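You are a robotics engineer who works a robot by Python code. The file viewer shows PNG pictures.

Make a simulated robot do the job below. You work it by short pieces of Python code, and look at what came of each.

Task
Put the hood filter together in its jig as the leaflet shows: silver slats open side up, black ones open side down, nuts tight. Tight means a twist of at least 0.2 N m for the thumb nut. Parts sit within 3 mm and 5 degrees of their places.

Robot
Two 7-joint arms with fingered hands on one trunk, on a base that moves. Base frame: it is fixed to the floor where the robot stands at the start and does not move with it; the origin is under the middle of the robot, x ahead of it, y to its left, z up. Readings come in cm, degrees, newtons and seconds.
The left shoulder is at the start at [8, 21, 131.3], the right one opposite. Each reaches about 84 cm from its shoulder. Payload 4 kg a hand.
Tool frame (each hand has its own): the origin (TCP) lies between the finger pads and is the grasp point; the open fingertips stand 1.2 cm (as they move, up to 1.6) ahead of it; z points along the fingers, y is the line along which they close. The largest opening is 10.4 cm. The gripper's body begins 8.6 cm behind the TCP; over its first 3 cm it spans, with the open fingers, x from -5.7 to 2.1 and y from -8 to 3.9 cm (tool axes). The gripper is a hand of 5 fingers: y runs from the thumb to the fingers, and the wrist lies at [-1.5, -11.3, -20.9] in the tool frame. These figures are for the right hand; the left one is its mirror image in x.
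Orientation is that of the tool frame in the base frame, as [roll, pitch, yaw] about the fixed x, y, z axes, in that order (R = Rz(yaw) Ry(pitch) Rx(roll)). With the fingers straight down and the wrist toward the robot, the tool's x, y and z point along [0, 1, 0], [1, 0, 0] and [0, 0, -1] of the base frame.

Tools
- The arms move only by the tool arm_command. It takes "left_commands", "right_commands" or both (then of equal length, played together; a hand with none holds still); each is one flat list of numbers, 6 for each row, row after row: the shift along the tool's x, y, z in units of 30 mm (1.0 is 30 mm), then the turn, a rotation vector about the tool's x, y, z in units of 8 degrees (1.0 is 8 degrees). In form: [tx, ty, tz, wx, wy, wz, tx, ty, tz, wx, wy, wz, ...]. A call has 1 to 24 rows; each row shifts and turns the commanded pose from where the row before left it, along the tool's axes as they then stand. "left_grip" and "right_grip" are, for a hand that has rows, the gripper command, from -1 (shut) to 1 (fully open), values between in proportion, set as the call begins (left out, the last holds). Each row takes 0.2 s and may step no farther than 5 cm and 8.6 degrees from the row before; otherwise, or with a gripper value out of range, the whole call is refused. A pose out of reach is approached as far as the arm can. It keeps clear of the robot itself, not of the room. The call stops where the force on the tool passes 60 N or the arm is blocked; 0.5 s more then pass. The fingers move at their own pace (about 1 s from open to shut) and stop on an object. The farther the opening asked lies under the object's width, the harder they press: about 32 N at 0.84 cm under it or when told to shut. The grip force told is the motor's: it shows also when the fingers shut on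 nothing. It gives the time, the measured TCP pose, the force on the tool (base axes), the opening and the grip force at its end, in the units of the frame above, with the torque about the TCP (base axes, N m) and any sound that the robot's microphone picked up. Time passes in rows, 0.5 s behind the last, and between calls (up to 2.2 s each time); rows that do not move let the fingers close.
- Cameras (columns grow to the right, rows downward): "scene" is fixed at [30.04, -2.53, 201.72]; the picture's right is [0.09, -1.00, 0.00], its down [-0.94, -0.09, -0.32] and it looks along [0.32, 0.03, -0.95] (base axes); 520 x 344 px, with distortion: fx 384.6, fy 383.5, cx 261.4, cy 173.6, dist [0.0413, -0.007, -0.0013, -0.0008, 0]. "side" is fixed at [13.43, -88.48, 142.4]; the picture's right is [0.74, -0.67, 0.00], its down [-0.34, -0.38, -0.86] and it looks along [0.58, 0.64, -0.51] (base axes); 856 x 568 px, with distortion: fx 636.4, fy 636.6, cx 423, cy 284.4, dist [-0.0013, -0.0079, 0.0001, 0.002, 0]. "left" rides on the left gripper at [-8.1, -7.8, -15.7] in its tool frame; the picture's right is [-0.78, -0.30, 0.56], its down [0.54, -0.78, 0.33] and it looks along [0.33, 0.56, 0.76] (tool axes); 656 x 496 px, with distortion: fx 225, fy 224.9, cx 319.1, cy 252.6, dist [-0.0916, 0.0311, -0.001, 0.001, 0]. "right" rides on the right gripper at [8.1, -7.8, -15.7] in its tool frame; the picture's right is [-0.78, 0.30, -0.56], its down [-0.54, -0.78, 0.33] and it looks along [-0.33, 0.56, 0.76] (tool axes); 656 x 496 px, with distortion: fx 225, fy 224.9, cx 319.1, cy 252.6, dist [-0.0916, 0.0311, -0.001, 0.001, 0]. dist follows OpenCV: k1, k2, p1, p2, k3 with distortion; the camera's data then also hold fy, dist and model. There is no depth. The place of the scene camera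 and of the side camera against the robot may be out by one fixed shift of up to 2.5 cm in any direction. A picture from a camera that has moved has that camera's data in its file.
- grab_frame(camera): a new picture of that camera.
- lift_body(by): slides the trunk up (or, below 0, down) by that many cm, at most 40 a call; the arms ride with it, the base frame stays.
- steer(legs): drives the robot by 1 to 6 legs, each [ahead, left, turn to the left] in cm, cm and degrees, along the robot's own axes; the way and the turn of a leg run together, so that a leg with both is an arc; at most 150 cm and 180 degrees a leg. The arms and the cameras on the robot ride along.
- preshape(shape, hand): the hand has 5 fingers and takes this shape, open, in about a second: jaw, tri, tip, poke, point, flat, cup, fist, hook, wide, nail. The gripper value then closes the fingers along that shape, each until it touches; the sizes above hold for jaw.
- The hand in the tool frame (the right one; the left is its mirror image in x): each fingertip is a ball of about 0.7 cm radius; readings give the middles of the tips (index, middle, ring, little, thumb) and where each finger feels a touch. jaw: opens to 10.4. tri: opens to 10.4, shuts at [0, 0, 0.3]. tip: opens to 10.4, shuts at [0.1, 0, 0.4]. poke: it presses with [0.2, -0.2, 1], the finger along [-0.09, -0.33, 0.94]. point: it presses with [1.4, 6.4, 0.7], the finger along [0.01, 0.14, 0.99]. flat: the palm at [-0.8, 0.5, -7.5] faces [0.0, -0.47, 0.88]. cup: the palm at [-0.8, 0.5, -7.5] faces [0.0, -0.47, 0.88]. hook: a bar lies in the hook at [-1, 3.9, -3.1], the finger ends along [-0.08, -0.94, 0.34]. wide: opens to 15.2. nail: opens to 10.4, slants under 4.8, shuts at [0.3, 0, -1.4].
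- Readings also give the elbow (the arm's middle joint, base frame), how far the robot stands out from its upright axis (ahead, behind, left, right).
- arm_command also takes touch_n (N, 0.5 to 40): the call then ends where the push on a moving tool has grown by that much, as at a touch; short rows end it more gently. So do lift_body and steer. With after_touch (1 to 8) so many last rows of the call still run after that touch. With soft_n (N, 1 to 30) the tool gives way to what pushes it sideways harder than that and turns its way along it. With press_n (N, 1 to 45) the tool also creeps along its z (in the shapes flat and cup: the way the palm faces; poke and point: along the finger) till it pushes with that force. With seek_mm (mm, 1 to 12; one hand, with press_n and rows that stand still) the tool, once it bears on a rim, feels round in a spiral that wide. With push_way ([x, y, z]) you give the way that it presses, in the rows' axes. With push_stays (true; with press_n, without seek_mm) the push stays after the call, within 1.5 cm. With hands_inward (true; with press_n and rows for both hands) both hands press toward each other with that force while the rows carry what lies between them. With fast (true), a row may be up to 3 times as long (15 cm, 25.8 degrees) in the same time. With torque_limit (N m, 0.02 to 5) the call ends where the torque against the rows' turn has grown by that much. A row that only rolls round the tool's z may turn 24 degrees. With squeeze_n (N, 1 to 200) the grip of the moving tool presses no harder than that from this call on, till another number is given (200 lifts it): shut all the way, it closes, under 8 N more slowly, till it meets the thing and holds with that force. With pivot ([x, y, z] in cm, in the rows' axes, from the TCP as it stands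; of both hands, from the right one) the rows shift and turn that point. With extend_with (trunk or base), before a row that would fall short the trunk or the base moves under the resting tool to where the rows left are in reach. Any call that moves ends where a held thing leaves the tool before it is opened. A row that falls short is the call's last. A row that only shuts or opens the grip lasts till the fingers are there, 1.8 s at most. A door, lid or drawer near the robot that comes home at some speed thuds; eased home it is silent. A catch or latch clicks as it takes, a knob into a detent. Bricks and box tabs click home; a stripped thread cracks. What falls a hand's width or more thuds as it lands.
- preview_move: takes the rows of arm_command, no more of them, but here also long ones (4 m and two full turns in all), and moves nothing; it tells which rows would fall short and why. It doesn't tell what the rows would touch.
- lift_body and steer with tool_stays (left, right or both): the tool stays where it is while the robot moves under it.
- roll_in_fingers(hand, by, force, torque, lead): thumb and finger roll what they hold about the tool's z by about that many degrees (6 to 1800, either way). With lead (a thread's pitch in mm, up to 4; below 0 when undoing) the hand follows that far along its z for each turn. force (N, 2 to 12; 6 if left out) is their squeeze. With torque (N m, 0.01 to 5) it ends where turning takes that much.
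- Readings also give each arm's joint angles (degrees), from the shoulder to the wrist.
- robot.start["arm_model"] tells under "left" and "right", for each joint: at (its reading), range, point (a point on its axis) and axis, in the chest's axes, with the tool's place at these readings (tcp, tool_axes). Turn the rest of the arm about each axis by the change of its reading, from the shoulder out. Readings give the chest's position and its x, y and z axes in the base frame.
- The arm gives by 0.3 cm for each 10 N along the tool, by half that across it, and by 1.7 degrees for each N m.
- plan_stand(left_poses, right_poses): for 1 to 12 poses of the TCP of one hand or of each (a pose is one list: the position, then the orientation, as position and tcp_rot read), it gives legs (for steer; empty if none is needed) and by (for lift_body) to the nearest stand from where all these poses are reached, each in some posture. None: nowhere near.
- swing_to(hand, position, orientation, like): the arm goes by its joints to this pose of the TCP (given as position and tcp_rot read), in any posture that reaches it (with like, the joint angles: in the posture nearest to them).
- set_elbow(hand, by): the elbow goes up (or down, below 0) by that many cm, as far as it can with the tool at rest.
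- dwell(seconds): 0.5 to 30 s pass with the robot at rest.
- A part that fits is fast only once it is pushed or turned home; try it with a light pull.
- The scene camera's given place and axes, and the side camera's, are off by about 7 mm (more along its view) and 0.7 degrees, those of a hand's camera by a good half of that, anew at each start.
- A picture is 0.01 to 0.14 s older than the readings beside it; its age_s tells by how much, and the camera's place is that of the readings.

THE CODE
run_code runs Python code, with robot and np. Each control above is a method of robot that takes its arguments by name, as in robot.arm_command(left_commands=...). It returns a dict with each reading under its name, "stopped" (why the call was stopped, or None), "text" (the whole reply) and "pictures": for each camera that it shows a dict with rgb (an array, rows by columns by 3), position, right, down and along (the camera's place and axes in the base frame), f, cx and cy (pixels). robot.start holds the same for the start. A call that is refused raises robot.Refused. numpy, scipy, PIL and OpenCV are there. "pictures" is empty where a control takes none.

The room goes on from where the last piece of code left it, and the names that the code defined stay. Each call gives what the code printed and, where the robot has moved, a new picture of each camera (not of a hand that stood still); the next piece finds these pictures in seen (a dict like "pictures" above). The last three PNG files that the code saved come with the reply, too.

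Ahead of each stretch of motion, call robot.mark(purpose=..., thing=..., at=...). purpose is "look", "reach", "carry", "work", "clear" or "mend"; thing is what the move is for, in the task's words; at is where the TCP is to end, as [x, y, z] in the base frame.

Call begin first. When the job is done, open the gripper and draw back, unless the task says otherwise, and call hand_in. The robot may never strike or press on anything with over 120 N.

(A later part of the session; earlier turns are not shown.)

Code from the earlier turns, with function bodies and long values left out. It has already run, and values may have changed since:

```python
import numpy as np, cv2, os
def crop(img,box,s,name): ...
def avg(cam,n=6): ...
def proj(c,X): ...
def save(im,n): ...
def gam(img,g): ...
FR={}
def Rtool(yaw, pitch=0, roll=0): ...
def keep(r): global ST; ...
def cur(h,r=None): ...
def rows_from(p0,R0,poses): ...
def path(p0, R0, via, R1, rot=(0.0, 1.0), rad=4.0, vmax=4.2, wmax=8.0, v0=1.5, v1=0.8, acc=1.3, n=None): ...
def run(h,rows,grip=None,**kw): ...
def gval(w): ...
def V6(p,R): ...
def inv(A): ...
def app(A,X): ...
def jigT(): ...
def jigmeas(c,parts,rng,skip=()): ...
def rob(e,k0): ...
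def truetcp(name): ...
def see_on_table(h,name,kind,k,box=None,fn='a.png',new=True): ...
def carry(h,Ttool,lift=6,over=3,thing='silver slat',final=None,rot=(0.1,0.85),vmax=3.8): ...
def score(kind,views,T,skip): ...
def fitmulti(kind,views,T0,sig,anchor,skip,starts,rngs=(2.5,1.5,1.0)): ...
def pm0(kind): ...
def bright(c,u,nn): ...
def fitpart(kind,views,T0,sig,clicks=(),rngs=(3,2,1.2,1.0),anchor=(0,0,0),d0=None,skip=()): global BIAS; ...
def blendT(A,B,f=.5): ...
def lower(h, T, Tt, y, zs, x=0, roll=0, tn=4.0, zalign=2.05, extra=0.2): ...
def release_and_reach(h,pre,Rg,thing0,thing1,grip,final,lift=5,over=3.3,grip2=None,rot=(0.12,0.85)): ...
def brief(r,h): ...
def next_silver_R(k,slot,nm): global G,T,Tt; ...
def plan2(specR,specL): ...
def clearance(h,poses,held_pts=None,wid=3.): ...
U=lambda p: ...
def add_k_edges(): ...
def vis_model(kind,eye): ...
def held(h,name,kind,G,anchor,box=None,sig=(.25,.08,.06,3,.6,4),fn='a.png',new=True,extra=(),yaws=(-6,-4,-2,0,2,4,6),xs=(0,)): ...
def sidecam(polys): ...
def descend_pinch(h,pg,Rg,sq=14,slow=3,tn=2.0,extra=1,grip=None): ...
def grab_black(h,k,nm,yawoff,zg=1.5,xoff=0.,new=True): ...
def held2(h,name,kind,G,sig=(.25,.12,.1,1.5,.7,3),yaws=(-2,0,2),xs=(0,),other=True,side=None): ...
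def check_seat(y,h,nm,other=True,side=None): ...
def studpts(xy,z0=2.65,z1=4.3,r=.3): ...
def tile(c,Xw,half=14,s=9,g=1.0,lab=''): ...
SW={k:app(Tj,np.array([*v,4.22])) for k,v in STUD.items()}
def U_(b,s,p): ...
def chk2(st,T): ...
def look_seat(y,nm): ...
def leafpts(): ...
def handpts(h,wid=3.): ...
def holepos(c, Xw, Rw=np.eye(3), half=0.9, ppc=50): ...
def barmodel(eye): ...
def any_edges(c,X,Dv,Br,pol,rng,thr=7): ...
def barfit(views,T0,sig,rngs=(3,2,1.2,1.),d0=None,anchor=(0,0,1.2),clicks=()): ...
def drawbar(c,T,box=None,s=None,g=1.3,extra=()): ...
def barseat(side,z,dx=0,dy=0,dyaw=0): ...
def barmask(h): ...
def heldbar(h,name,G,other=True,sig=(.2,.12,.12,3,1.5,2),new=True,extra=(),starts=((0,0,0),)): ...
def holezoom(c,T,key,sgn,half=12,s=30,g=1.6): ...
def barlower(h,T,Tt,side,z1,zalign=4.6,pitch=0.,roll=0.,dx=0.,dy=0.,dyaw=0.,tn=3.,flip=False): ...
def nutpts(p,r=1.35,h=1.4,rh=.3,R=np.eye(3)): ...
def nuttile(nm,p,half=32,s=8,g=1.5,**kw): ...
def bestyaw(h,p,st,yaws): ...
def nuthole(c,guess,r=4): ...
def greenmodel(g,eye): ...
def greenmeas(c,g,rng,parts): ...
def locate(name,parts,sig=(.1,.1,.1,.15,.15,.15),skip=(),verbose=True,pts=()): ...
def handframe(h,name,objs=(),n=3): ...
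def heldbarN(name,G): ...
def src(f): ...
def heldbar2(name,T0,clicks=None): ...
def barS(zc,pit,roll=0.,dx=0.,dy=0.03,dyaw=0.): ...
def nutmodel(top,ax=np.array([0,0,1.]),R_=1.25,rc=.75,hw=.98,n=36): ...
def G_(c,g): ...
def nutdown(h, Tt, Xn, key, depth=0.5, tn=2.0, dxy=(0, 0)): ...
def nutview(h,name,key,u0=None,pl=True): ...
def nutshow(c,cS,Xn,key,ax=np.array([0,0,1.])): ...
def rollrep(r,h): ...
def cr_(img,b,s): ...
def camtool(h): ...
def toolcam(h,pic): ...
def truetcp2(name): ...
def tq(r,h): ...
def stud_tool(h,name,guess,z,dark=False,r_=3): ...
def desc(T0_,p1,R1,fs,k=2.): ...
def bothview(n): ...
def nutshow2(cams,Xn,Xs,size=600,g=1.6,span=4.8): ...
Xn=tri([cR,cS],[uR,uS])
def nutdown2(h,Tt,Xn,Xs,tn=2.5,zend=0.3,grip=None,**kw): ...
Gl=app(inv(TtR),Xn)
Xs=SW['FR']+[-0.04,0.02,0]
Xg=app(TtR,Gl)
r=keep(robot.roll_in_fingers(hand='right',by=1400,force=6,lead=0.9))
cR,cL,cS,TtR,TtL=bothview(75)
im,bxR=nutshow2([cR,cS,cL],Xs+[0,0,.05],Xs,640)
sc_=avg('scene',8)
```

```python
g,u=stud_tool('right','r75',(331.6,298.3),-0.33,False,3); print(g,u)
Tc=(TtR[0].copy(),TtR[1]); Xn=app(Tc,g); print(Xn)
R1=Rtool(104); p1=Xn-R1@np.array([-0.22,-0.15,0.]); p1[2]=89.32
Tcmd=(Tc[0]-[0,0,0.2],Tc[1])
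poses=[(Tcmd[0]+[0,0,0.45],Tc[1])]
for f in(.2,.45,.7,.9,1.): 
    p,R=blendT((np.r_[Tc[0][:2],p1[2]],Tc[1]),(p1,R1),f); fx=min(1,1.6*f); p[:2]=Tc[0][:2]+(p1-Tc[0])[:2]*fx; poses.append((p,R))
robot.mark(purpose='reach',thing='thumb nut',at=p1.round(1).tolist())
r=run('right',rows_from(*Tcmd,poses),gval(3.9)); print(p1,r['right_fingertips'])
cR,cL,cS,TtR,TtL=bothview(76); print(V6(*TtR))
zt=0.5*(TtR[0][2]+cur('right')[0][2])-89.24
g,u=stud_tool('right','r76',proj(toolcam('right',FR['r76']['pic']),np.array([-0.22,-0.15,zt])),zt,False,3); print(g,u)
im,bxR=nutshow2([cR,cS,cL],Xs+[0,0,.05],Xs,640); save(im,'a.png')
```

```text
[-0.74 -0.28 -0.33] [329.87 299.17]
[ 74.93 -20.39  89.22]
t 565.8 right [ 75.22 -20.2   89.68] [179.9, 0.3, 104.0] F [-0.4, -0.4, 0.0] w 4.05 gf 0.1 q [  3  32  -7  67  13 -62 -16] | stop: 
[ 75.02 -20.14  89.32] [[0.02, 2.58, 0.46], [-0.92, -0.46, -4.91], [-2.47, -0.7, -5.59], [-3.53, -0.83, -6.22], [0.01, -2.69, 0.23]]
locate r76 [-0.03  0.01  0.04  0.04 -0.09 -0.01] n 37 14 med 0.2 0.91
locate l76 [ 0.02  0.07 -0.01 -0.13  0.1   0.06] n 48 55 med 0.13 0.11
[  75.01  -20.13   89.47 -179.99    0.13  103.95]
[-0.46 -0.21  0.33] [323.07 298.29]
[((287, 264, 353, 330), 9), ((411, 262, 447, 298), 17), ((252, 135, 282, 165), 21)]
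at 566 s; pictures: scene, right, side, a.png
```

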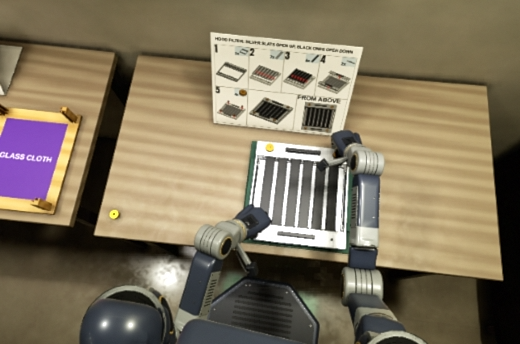

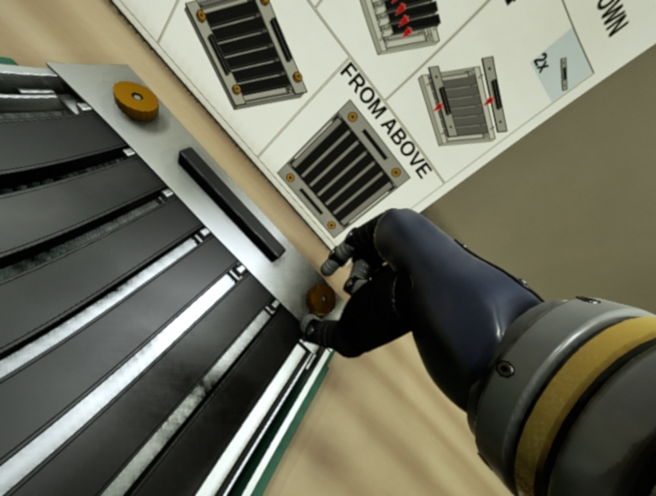

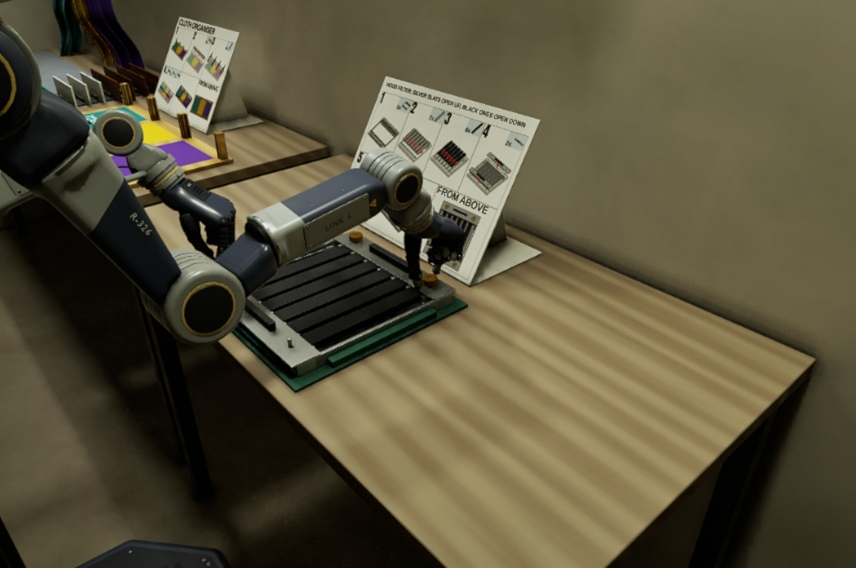

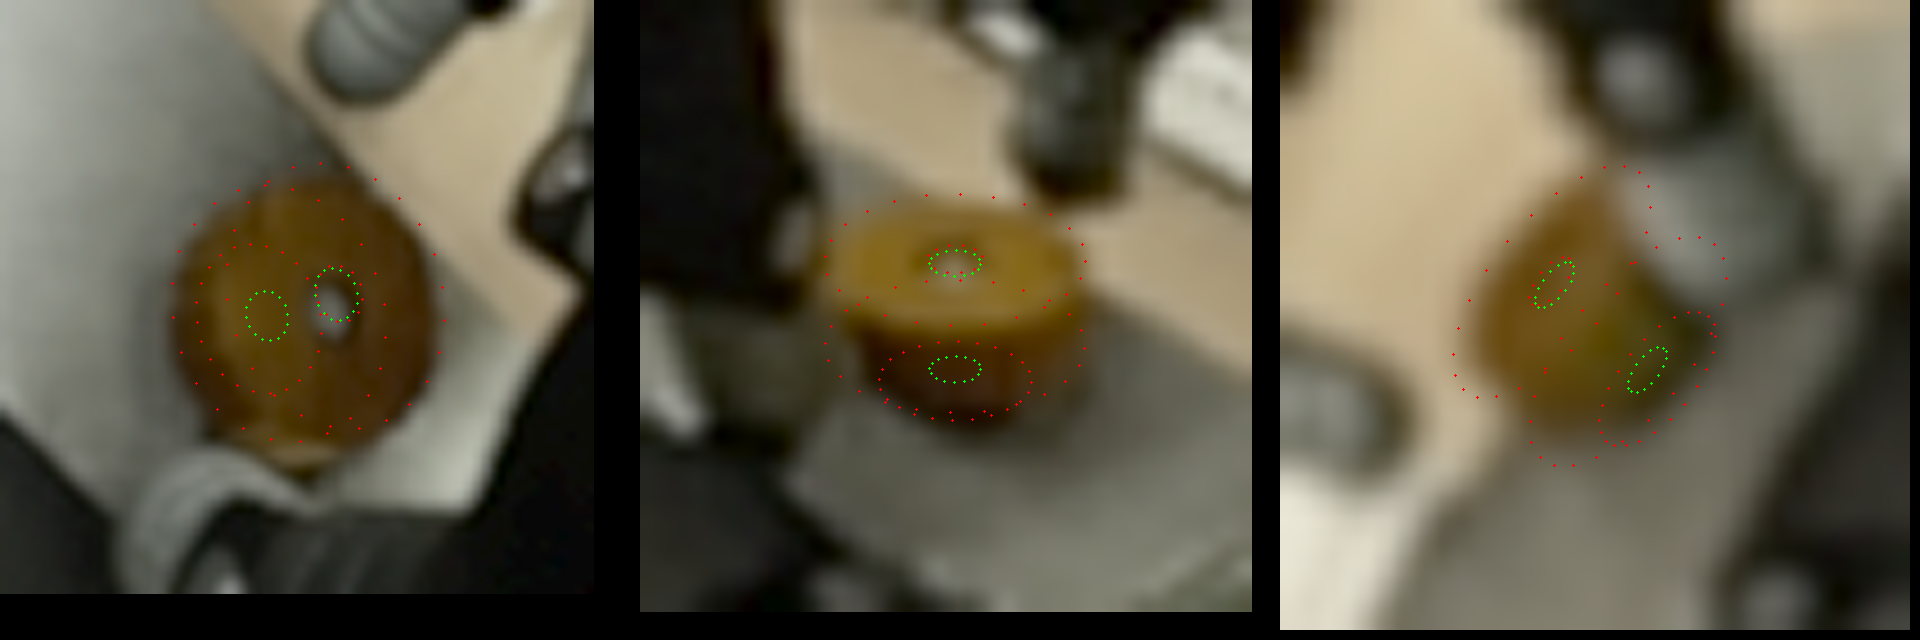

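```python
robot.mark(purpose='work',thing='thumb nut',at=[75.05,-20.3,89.3])
r=run('right',[-0.10/3,0,0.14/3,0,0,0, -0.08/3,0,0.11/3,0,0,0],touch_n=3)
r=run('right',[0]*6,-1,squeeze_n=26); tq(r,'right')
handframe('right','r77',[],6); g,u=stud_tool('right','r77',(322.5,296),0.07,False,3); print(g,u)
crop(gam(FR['r77']['pic']['rgb'],1.6),(280,250,380,350),9,'a.png')
```

```text
t 566.5 right [ 75.1  -20.44  89.34] [-180.0, 0.3, 104.0] F [-0.4, 0.3, -0.8] w 4.05 gf 0.1 q [  3  31  -7  66  13 -62 -16] | stop: 
t 568.0 right [ 75.1  -20.39  89.32] [-180.0, 0.2, 104.0] F [-0.8, 0.2, -0.3] w 2.18 gf 12.4 q [  3  31  -7  66  13 -62 -16] | stop: 
      ['right_mean force: [-0.09, -0.06, -0.25]', 'right_touch: [[-0.09, 0.98, 0.29], -, -, -, [-0.18, -1.41, 0.36]]']
  rot [-180.0, 0.2, 104.0] tq [0.0, 0.03, -0.03] F [-0.8, 0.2, -0.3] tips [0.04, 1.43, 0.27] [0.17, -1.96, 0.24] touch [[-0.09, 0.98, 0.29], None, None, None, [-0.18, -1.41, 0.36]] | None
[-0.35 -0.22  0.07] [323.72 297.21]
at 568 s; pictures: scene, right, side, a.png
```

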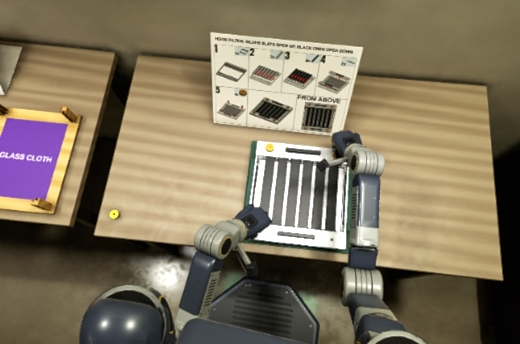

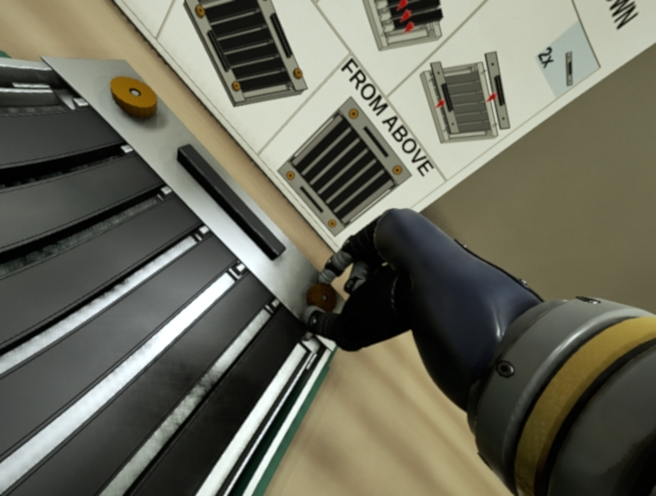

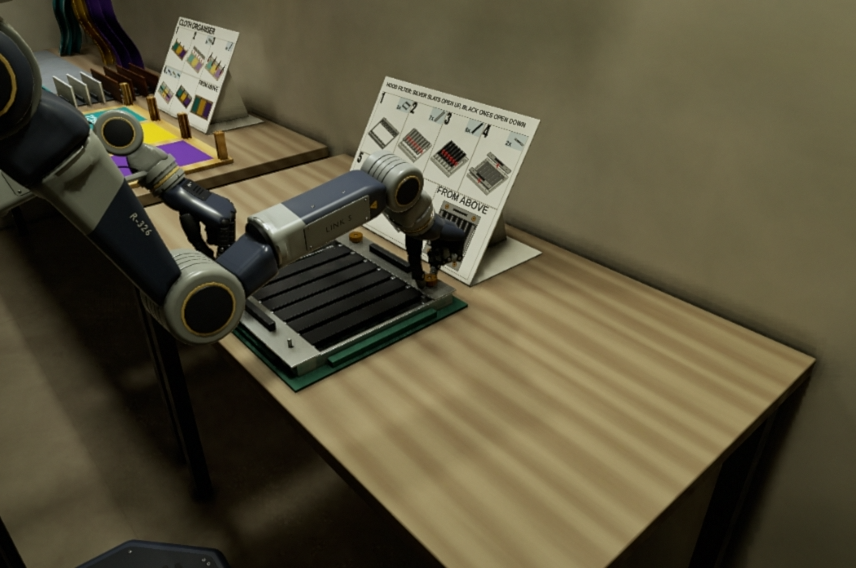

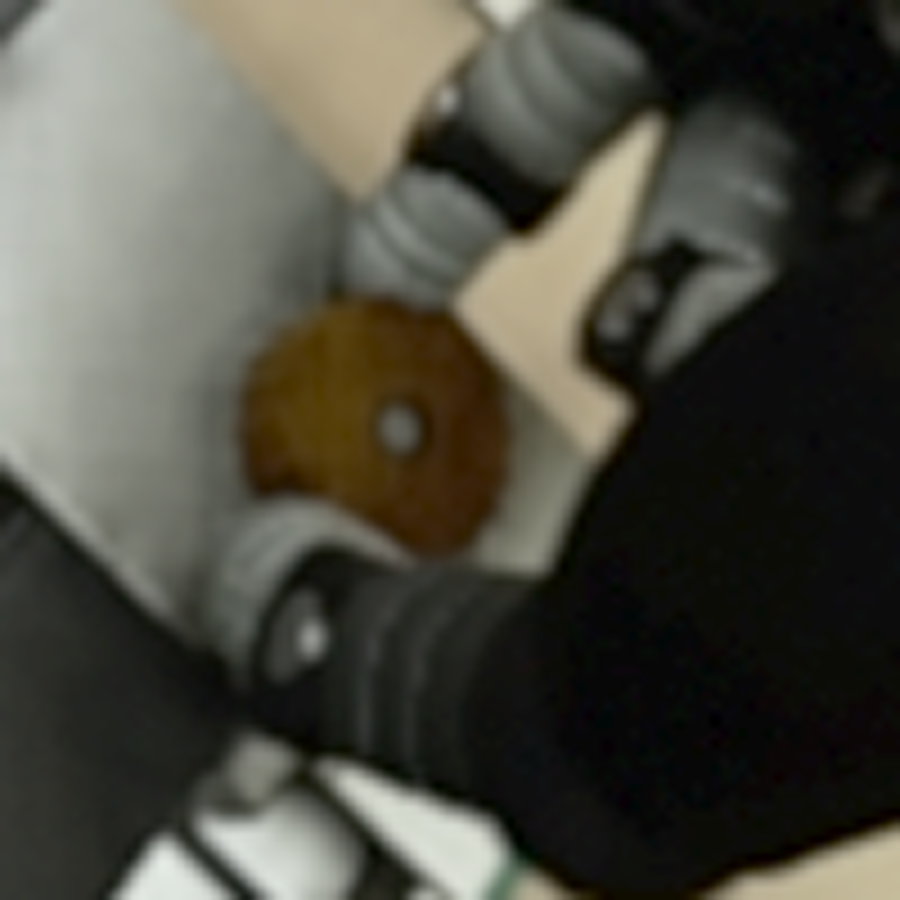

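```python
r=run('right',[-0.04/3,0,0,0,0,0.5]*3+[0,0,0,0,0,0.5]*4,-1,torque_limit=0.28,pivot=[-0.33,-0.22,0],squeeze_n=26); tq(r,'right')
handframe('right','r78',[],6); g,u=stud_tool('right','r78',(322.5,296.5),0.07,False,3); print(g,u)
crop(gam(FR['r78']['pic']['rgb'],1.6),(280,250,380,350),9,'a.png')
```

```text
t 569.8 right [ 75.32 -20.23  89.41] [-179.8, -0.3, 76.5] F [-2.6, 6.3, 0.1] w 1.54 gf 25.6 q [ -5  31  -5  68 -10 -63  22] | stop: 
      ['right_touch: [[0.14, 0.95, 0.28], -, -, -, [-0.48, -1.43, 0.27]]']
  rot [-179.8, -0.3, 76.5] tq [0.05, 0.0, 0.16] F [-2.6, 6.3, 0.1] tips [0.24, 1.16, 0.35] [-0.52, -1.83, 0.31] touch [[0.14, 0.95, 0.28], None, None, None, [-0.48, -1.43, 0.27]] | None
[-0.58 -0.13  0.07] [326.09 297.59]
at 570 s; pictures: scene, right, side, a.png
```

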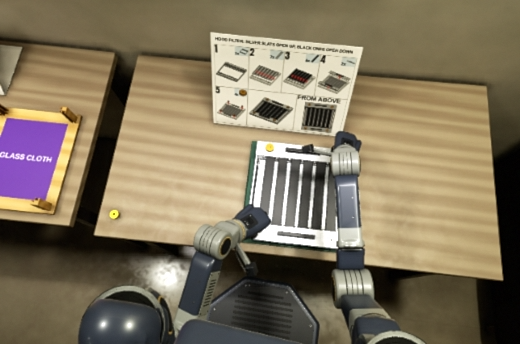

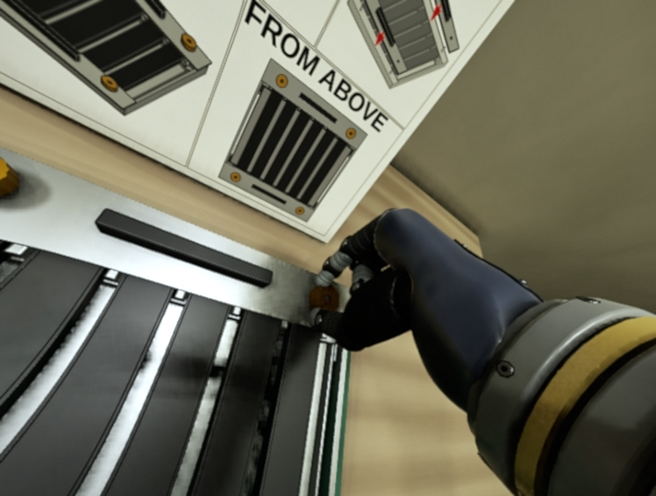

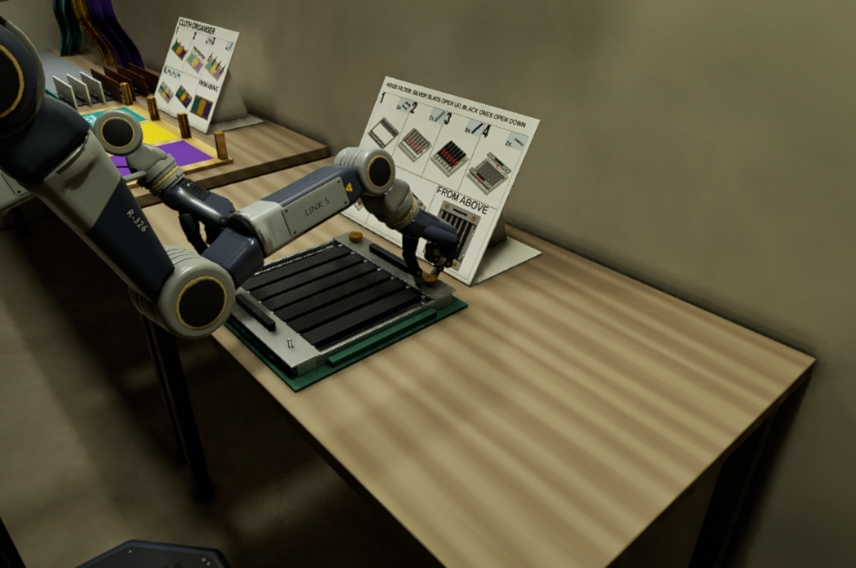

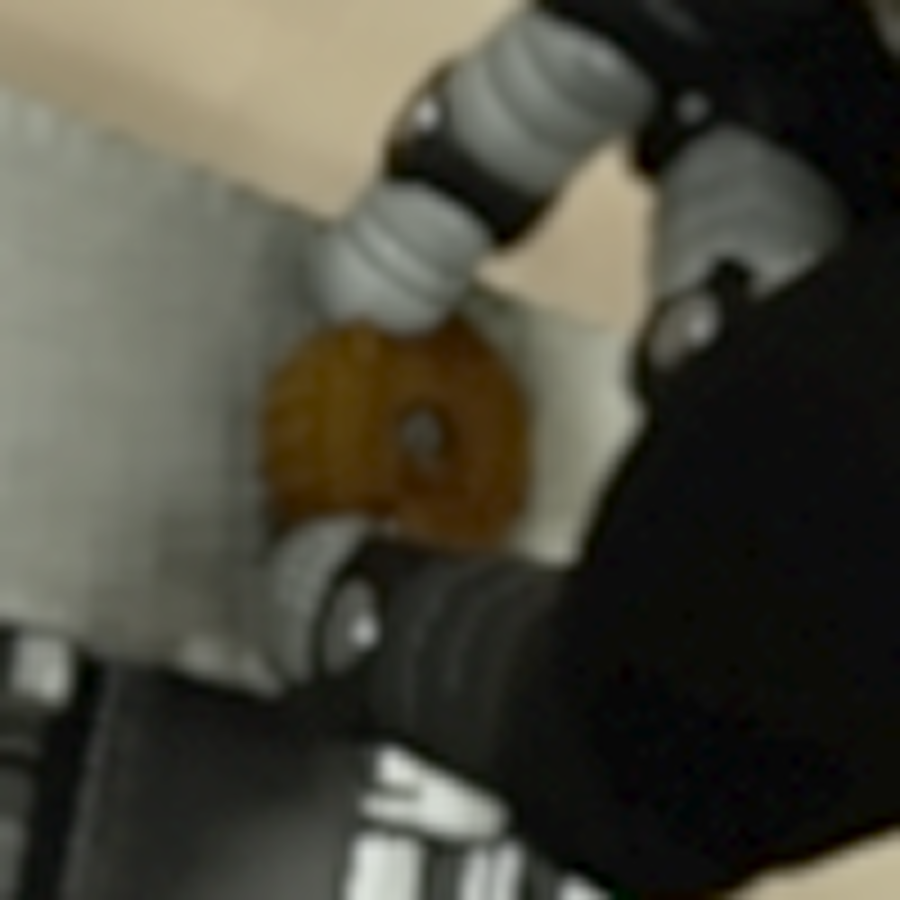

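```python
def nuttq(r,h,g):
    p,R=cur(h,r); F=np.array(r.get(h+'_mean force',r[h+'_wrist_force'])); t=np.array(r[h+'_wrist_torque'])-np.cross(R@g/100,F); print('  twist on the nut %.3f'%t[2],' F tool',(R.T@F).round(1)); return t[2]
r=run('right',[-0.13/3,-0.03/3,0,0,0,0.25]*3+[0]*12,torque_limit=0.14,pivot=[-0.55,-0.15,0]); tq(r,'right')
handframe('right','r79',[],6); g,u=stud_tool('right','r79',(324.5,297),0.1,False,3); print(g,u); nuttq(r,'right',g)
crop(gam(FR['r79']['pic']['rgb'],1.6),(280,250,380,350),9,'a.png')
```

```text
t 571.1 right [ 76.07 -20.28  89.62] [179.3, -0.7, 71.3] F [12.1, 6.0, -3.5] w 0.78 gf 25.7 q [ -7  31  -5  67 -14 -64  29] | stop: stopped in row 5 (right hand): the held thing left the tool; the commanded pose is now the measured one
      ['right_mean force: [13.95, 8.83, -3.02]', 'right_touch: [[0.34, 0.52, -0.04], -, -, -, -]']
  rot [179.3, -0.7, 71.3] tq [0.0, 0.03, 0.02] F [12.1, 6.0, -3.5] tips [0.19, 0.43, 0.13] [1.14, 0.83, -0.59] touch [[0.34, 0.52, -0.04], None, None, None, None] | stopped in row 5 (right hand): the held thing left the tool; the commanded pose is now the measured one
[-0.19  0.04  0.1 ] [323.02 293.74]
  twist on the nut -0.005  F tool [12.8 10.3  3.3]
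at 571 s; pictures: scene, right, side, a.png
```

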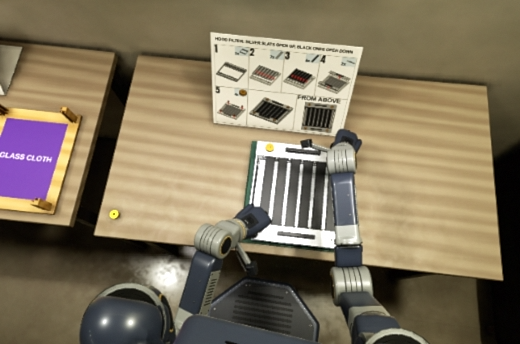

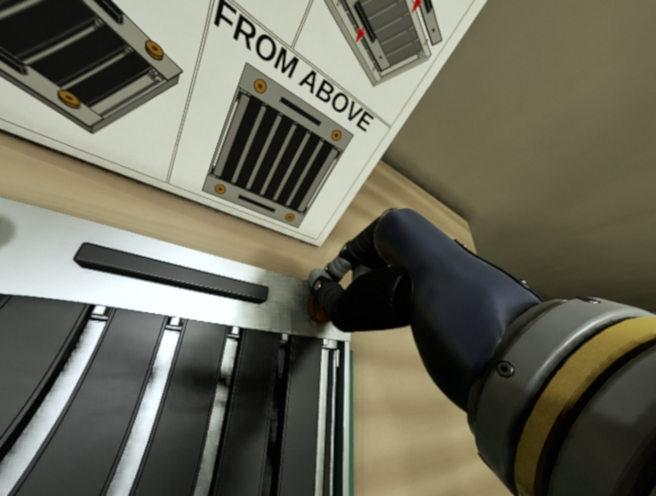

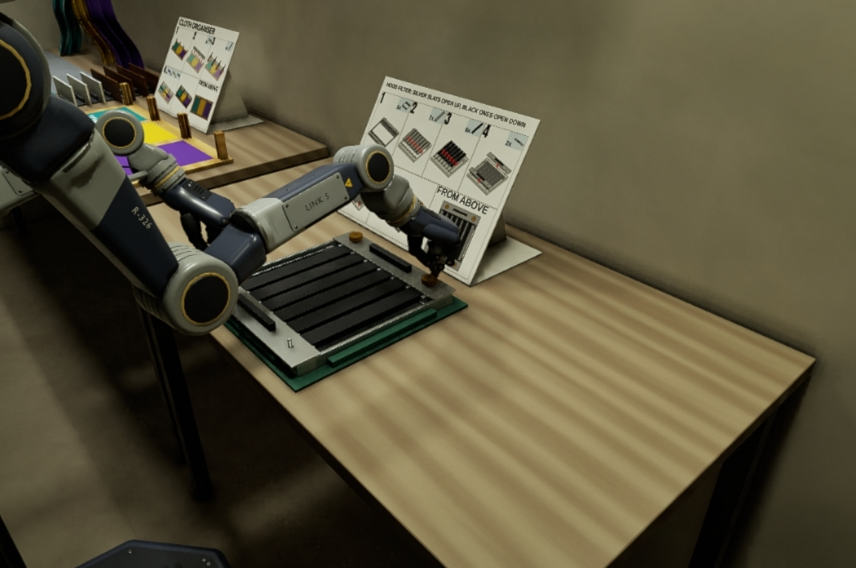

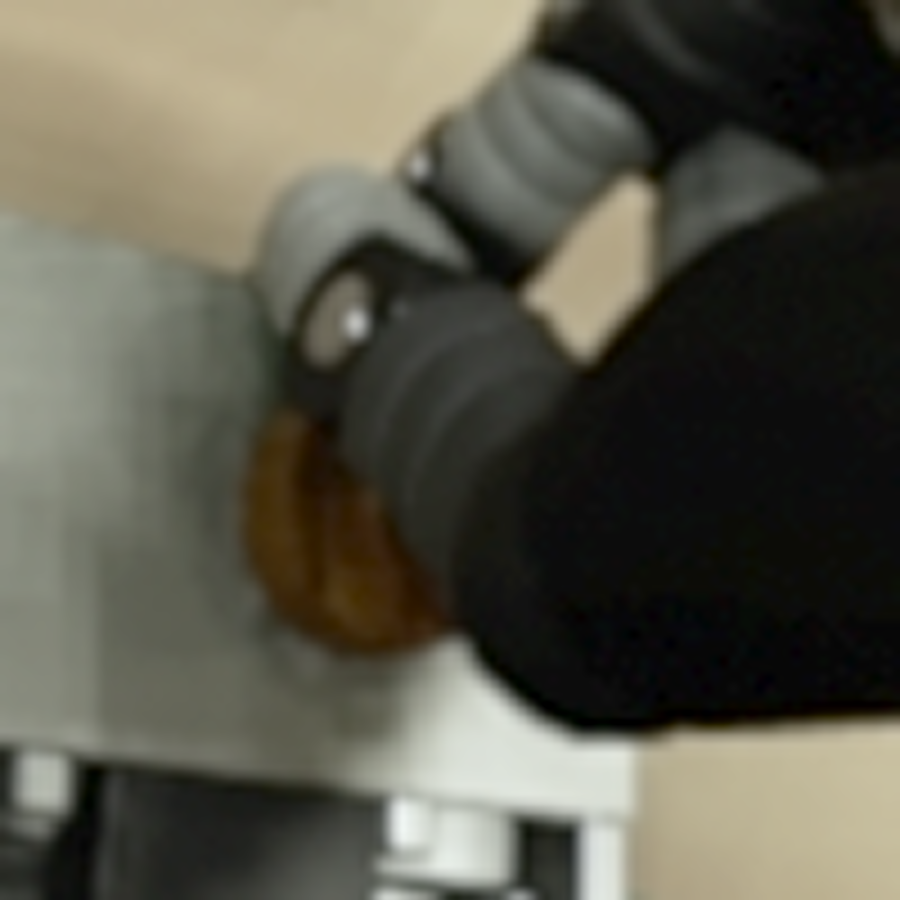

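```python
Tc=cur('right'); R1=Rtool(112); p1=np.array([75.0,-20.45,91.05])
robot.mark(purpose='mend',thing='thumb nut',at=p1.tolist())
poses=[(Tc[0]+[0,0,.15],Tc[1])]+path(Tc[0]+[0,0,.15],Tc[1],[Tc[0]+[0,0,1.3],p1+[.25,.1,0]],R1,rot=(0.25,1),rad=.6,v0=.5,v1=.3)
r=run('right',rows_from(*Tc,poses),gval(4.5))
r=keep(robot.preshape(shape='tri',hand='right')); brief(r,'right'); print(r['right_fingertips'])
cR,cL,cS,TtR,TtL=bothview(80); print(V6(*TtR))
zt=0.5*(TtR[0][2]+cur('right')[0][2])-89.24
g,u=stud_tool('right','r80',proj(cR,np.array([74.98,-20.48,89.24])),zt,False,3); print(g,u)
im,bxR=nutshow2([cR,cS,cL],Xs+[0,0,.05],Xs,640); save(im,'a.png')
crop(gam(cL['rgb'],1.2),(290,265,380,355),8,'b.png')
```

```text
t 573.2 right [ 74.89 -20.56  90.96] [-180.0, 0.0, 111.8] F [-0.1, 0.0, -0.4] w 4.4 gf 0.1 q [  5  33  -7  67  20 -66 -26] | stop: 
t 574.1 right [ 74.69 -20.53  91.  ] [-179.9, -0.1, 111.9] F [0.0, 0.0, 0.4] w 9.46 gf 0.0 q [  5  33  -7  67  20 -66 -26] | stop: 
[[0.76, 5.8, 0.27], [-0.89, 5.42, 0.45], [-2.54, -0.73, -5.43], [-3.66, -0.79, -6.17], [0.1, -5.96, 0.26]]
locate r80 [-0.03  0.05  0.06 -0.04  0.02 -0.07] n 42 13 med 0.18 0.21
locate l80 [-0.01  0.02  0.02 -0.08  0.07  0.03] n 48 47 med 0.14 0.09
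[  74.87  -20.42   90.91 -179.81    0.04  111.9 ]
[-0.24  0.12  1.71] [313.6  296.63]
[((278, 265, 342, 329), 10), ((411, 262, 447, 298), 17), ((252, 135, 282, 165), 21)]
at 574 s; pictures: scene, right, side, a.png, b.png
```

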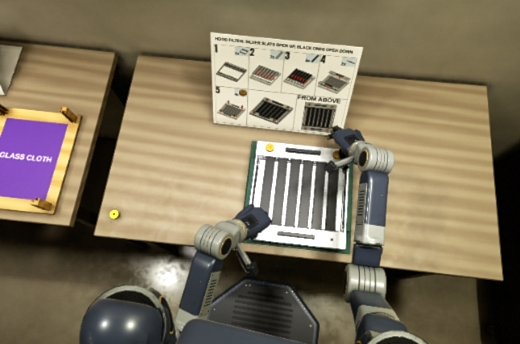

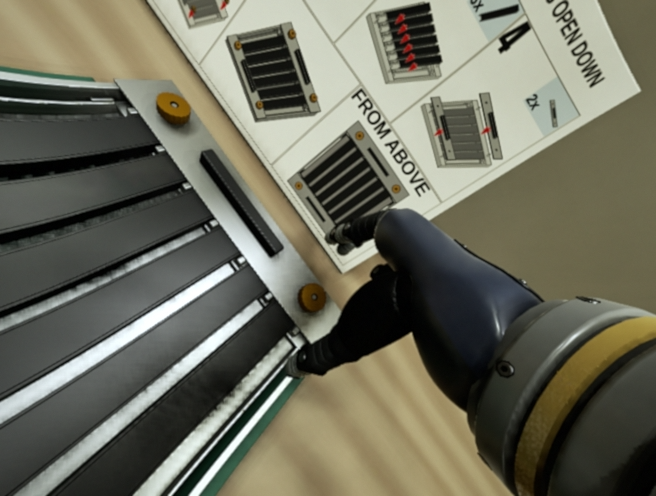

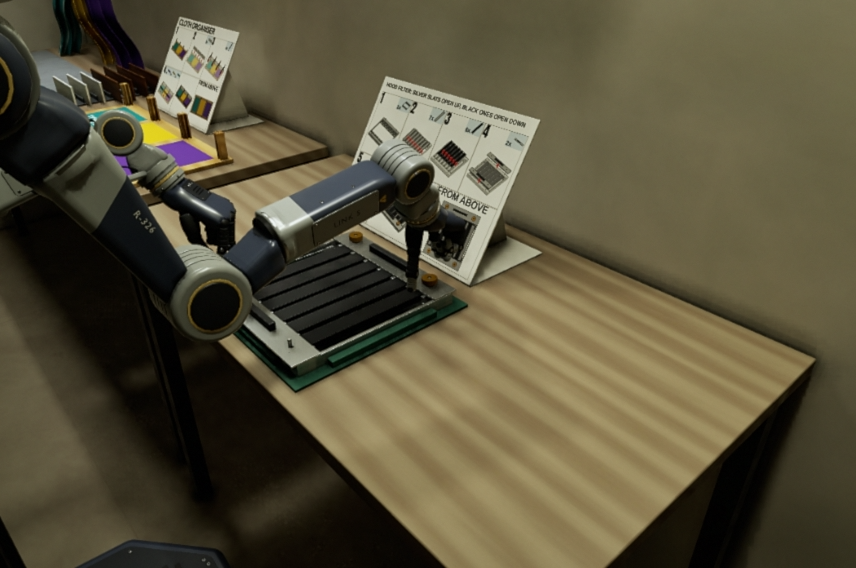

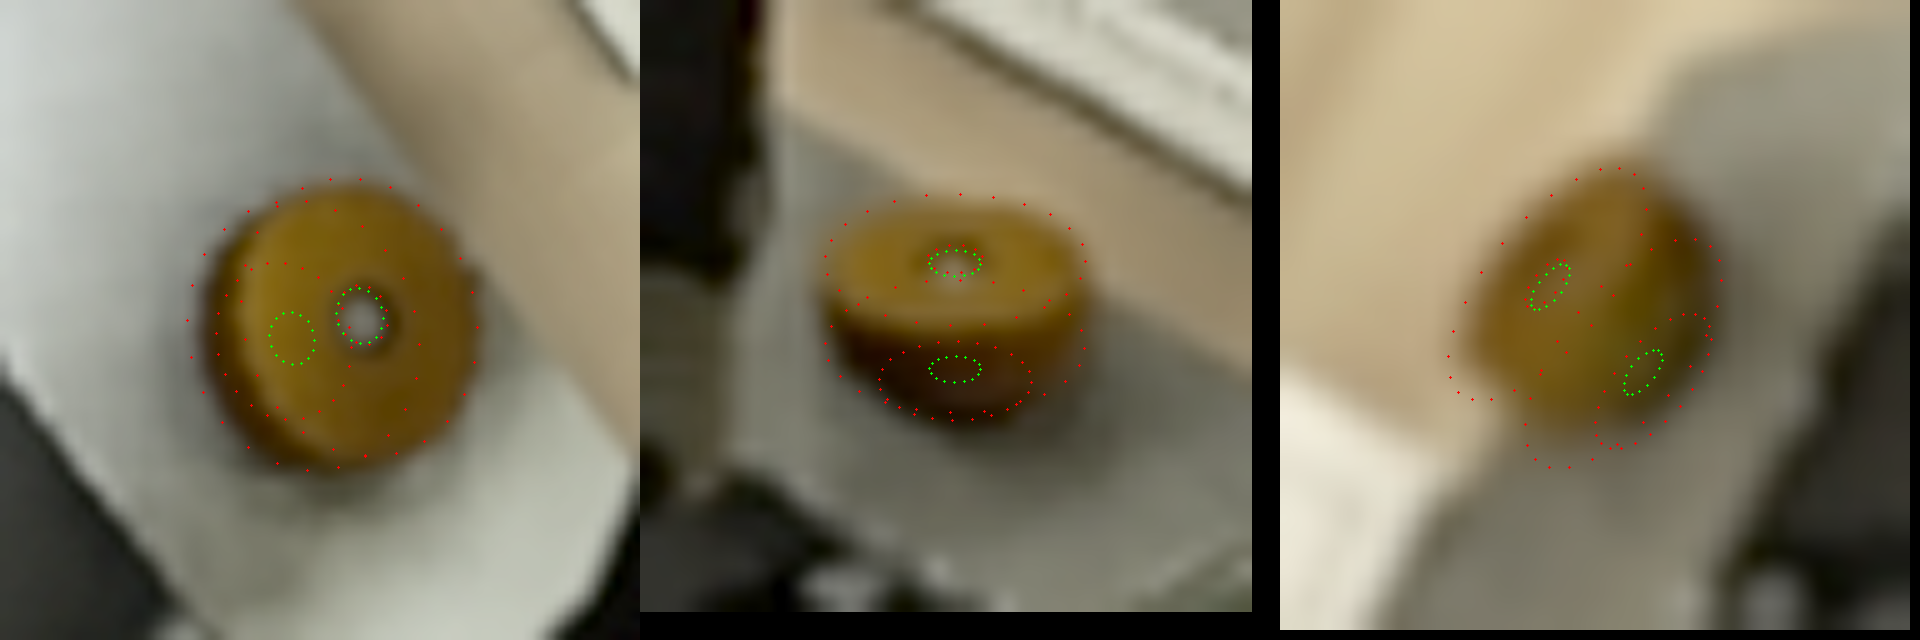

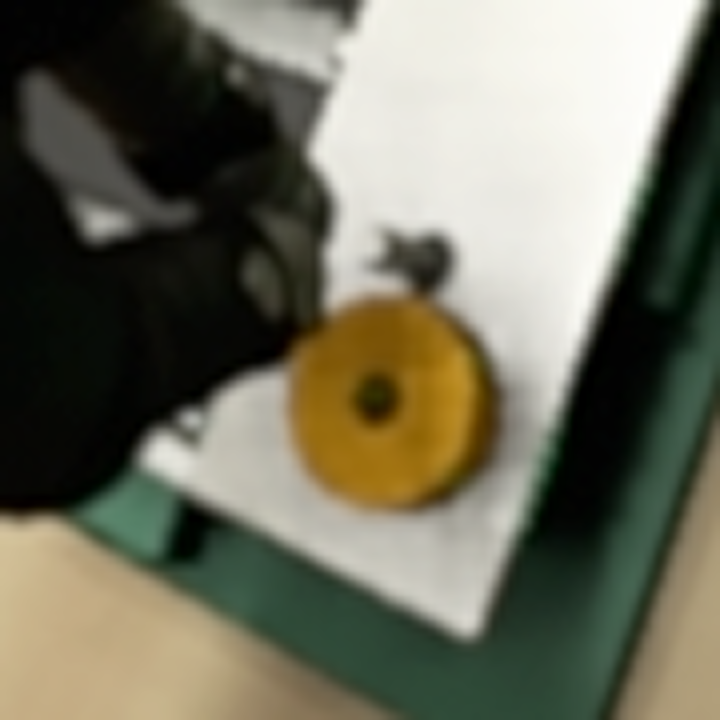

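```python
def tridown(h,g,yaw,gz=0.08,gx=0.0,gy=0.05):
    Tc=cur(h); Xn=app(Tc,g); R1=Rtool(yaw); A=(Xn-R1@np.array([gx,gy,gz]),R1)
    robot.mark(purpose='reach',thing='thumb nut',at=A[0].round(1).tolist())
    r=run(h,rows_from(*Tc,desc(Tc,A[0],R1,(.12,.3,.5,.68,.82,.92,.97,1))),gval(3.7),touch_n=3); print(A[0],r[h+'_fingertips']); return r
r=tridown('right',g,112)
handframe('right','r81',[],6); zt=cur('right')[0][2]-89.24
g,u=stud_tool('right','r81',(321,293.5),0.1,False,3); print(g,u,zt)
crop(gam(FR['r81']['pic']['rgb'],1.6),(280,250,380,350),9,'a.png')
```

```text
t 576.5 right [ 75.04 -20.67  89.37] [-179.9, -0.1, 111.9] F [0.8, -0.6, 0.2] w 3.64 gf 0.0 q [  5  33  -7  64  20 -64 -28] | stop: 
[ 74.84 -20.73  89.36] [[0.82, 2.72, 0.42], [-0.94, 2.43, 0.35], [-2.54, -0.73, -5.43], [-3.53, -0.83, -6.22], [-0.02, -2.64, 0.3]]
[0.07 0.04 0.1 ] [320.62 292.21] 0.13000000000000966
at 577 s; pictures: scene, right, side, a.png
```

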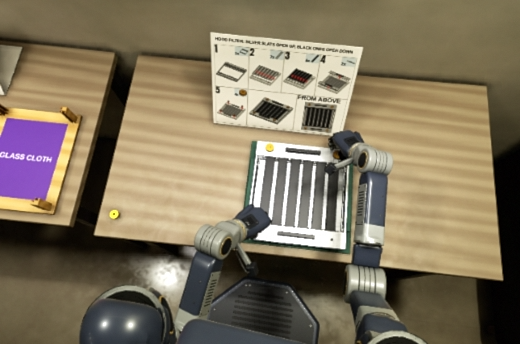

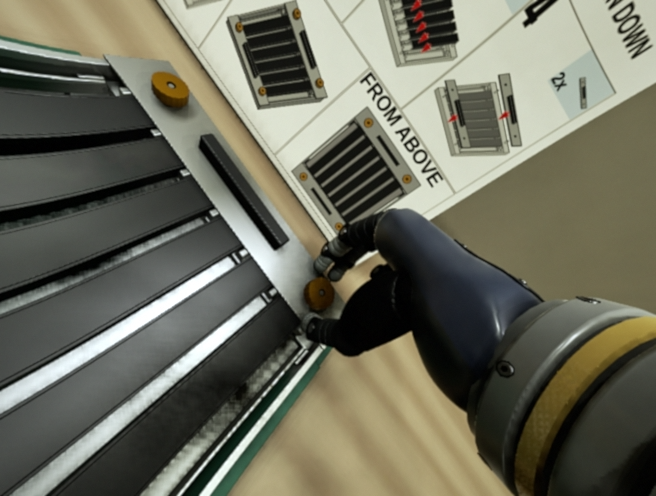

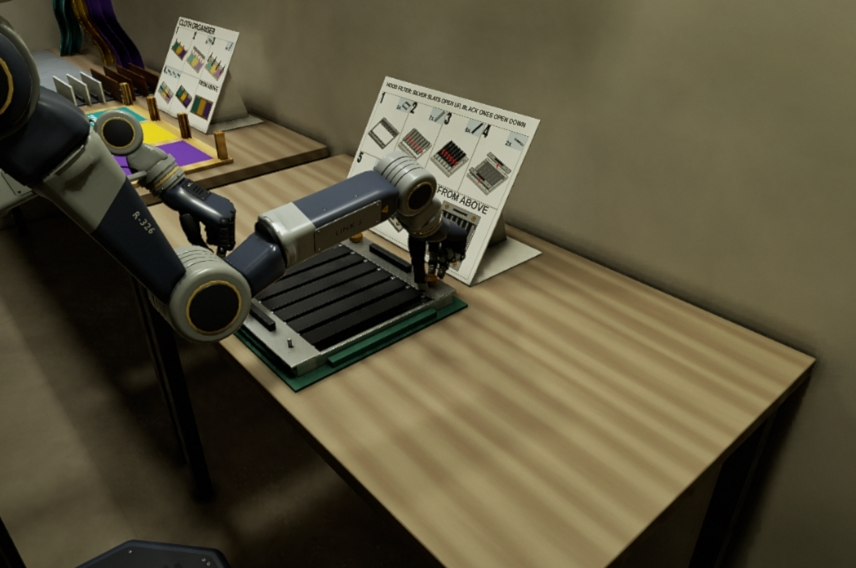

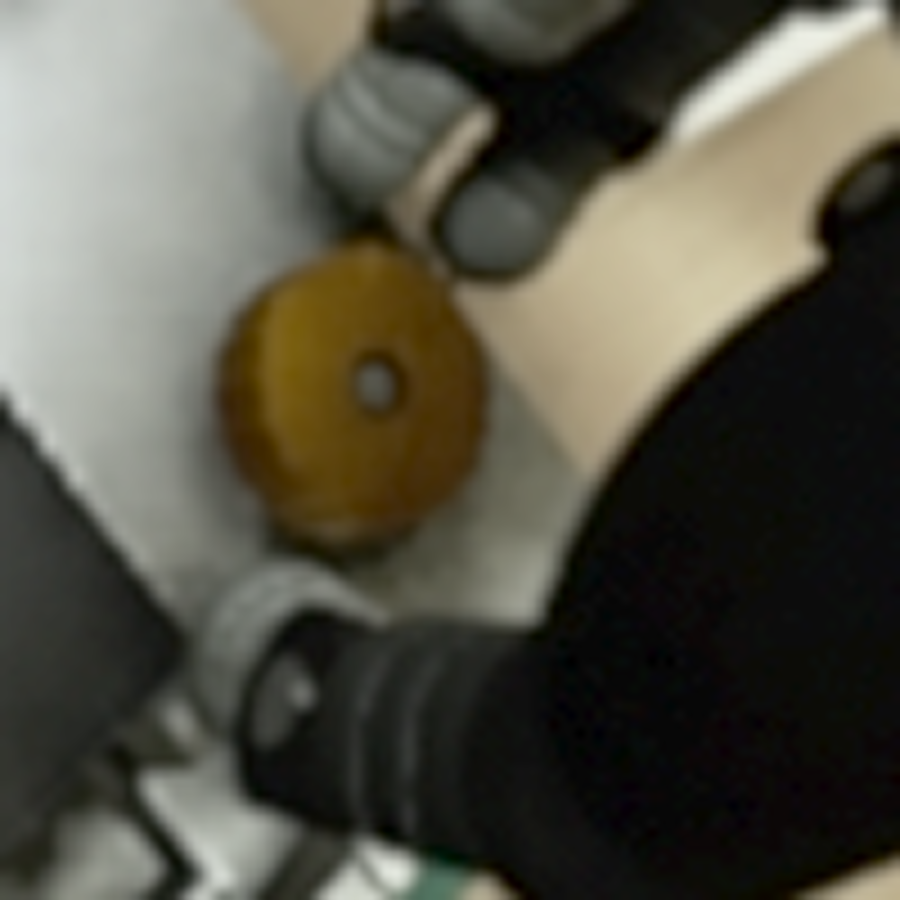

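```python
robot.mark(purpose='work',thing='thumb nut',at=[75.0,-20.6,89.2])
r=run('right',[0.04/3,0,0.15/3,0,0,0],-1,squeeze_n=24)
r=run('right',[0]*6,-1,squeeze_n=24); tq(r,'right'); print(r['right_fingertips'][1])
if r['right_gripper_force']>12:
    r=run('right',[0,0,0,0,0,0.5]*9,torque_limit=0.28,pivot=[0.0,0.03,0]); tq(r,'right'); print(r['right_fingertips'][1])
handframe('right','r82',[],6); g,u=stud_tool('right','r82',(321.5,293),0.0,False,3); print(g,u); nuttq(r,'right',g)
crop(gam(FR['r82']['pic']['rgb'],1.6),(280,250,380,350),9,'a.png')
```

```text
t 577.2 right [ 75.04 -20.65  89.3 ] [-179.9, -0.1, 111.9] F [0.6, 0.2, 0.9] w 2.44 gf 0.2 q [  5  33  -7  64  20 -63 -28] | stop: 
      ['right_touch: [[1.21, 1.83, 1.2], -, -, -, [0.03, -1.3, 0.3]]']
t 577.9 right [ 74.99 -20.65  89.26] [-179.9, -0.1, 111.9] F [0.7, 0.3, 0.2] w 1.82 gf 23.9 q [  5  33  -7  64  20 -63 -28] | stop: 
      ['right_mean force: [0.58, 0.43, 0.51]', 'right_touch: [[0.64, 1.08, 0.49], [-0.73, 1.11, 0.28], -, -, [-0.08, -1.16, 0.19]]']
  rot [-179.9, -0.1, 111.9] tq [0.01, -0.03, -0.01] F [0.7, 0.3, 0.2] tips [0.86, 1.46, 0.44] [-0.06, -1.67, 0.17] touch [[0.64, 1.08, 0.49], [-0.73, 1.11, 0.28], None, None, [-0.08, -1.16, 0.19]] | None
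[-0.91, 1.55, 0.3]
t 580.6 right [ 75.   -20.56  89.25] [179.8, 0.2, 86.1] F [-0.9, 0.0, -0.5] w 1.55 gf 23.5 q [ -2  29  -6  69  -2 -61   8] | stop: stopped in row 8 (right hand): the torque grew by the amount asked; the commanded pose is now the measured one
      ['right_touch: [[0.58, 1.12, 0.39], [-0.8, 1.17, 0.29], -, -, [-0.22, -1.29, 0.29]]']
  rot [179.8, 0.2, 86.1] tq [0.02, 0.0, 0.3] F [-0.9, 0.0, -0.5] tips [0.97, 1.29, 0.34] [-0.33, -1.63, 0.16] touch [[0.58, 1.12, 0.39], [-0.8, 1.17, 0.29], None, None, [-0.22, -1.29, 0.29]] | stopped in row 8 (right hand): the torque grew by the amount asked; the commanded pose is now the measured one
[-1.09, 1.51, 0.36]
[-0.16  0.06  0.  ] [323.51 293.15]
  twist on the nut 0.302  F tool [-0.1 -0.9  0.5]
at 581 s; pictures: scene, right, side, a.png
```

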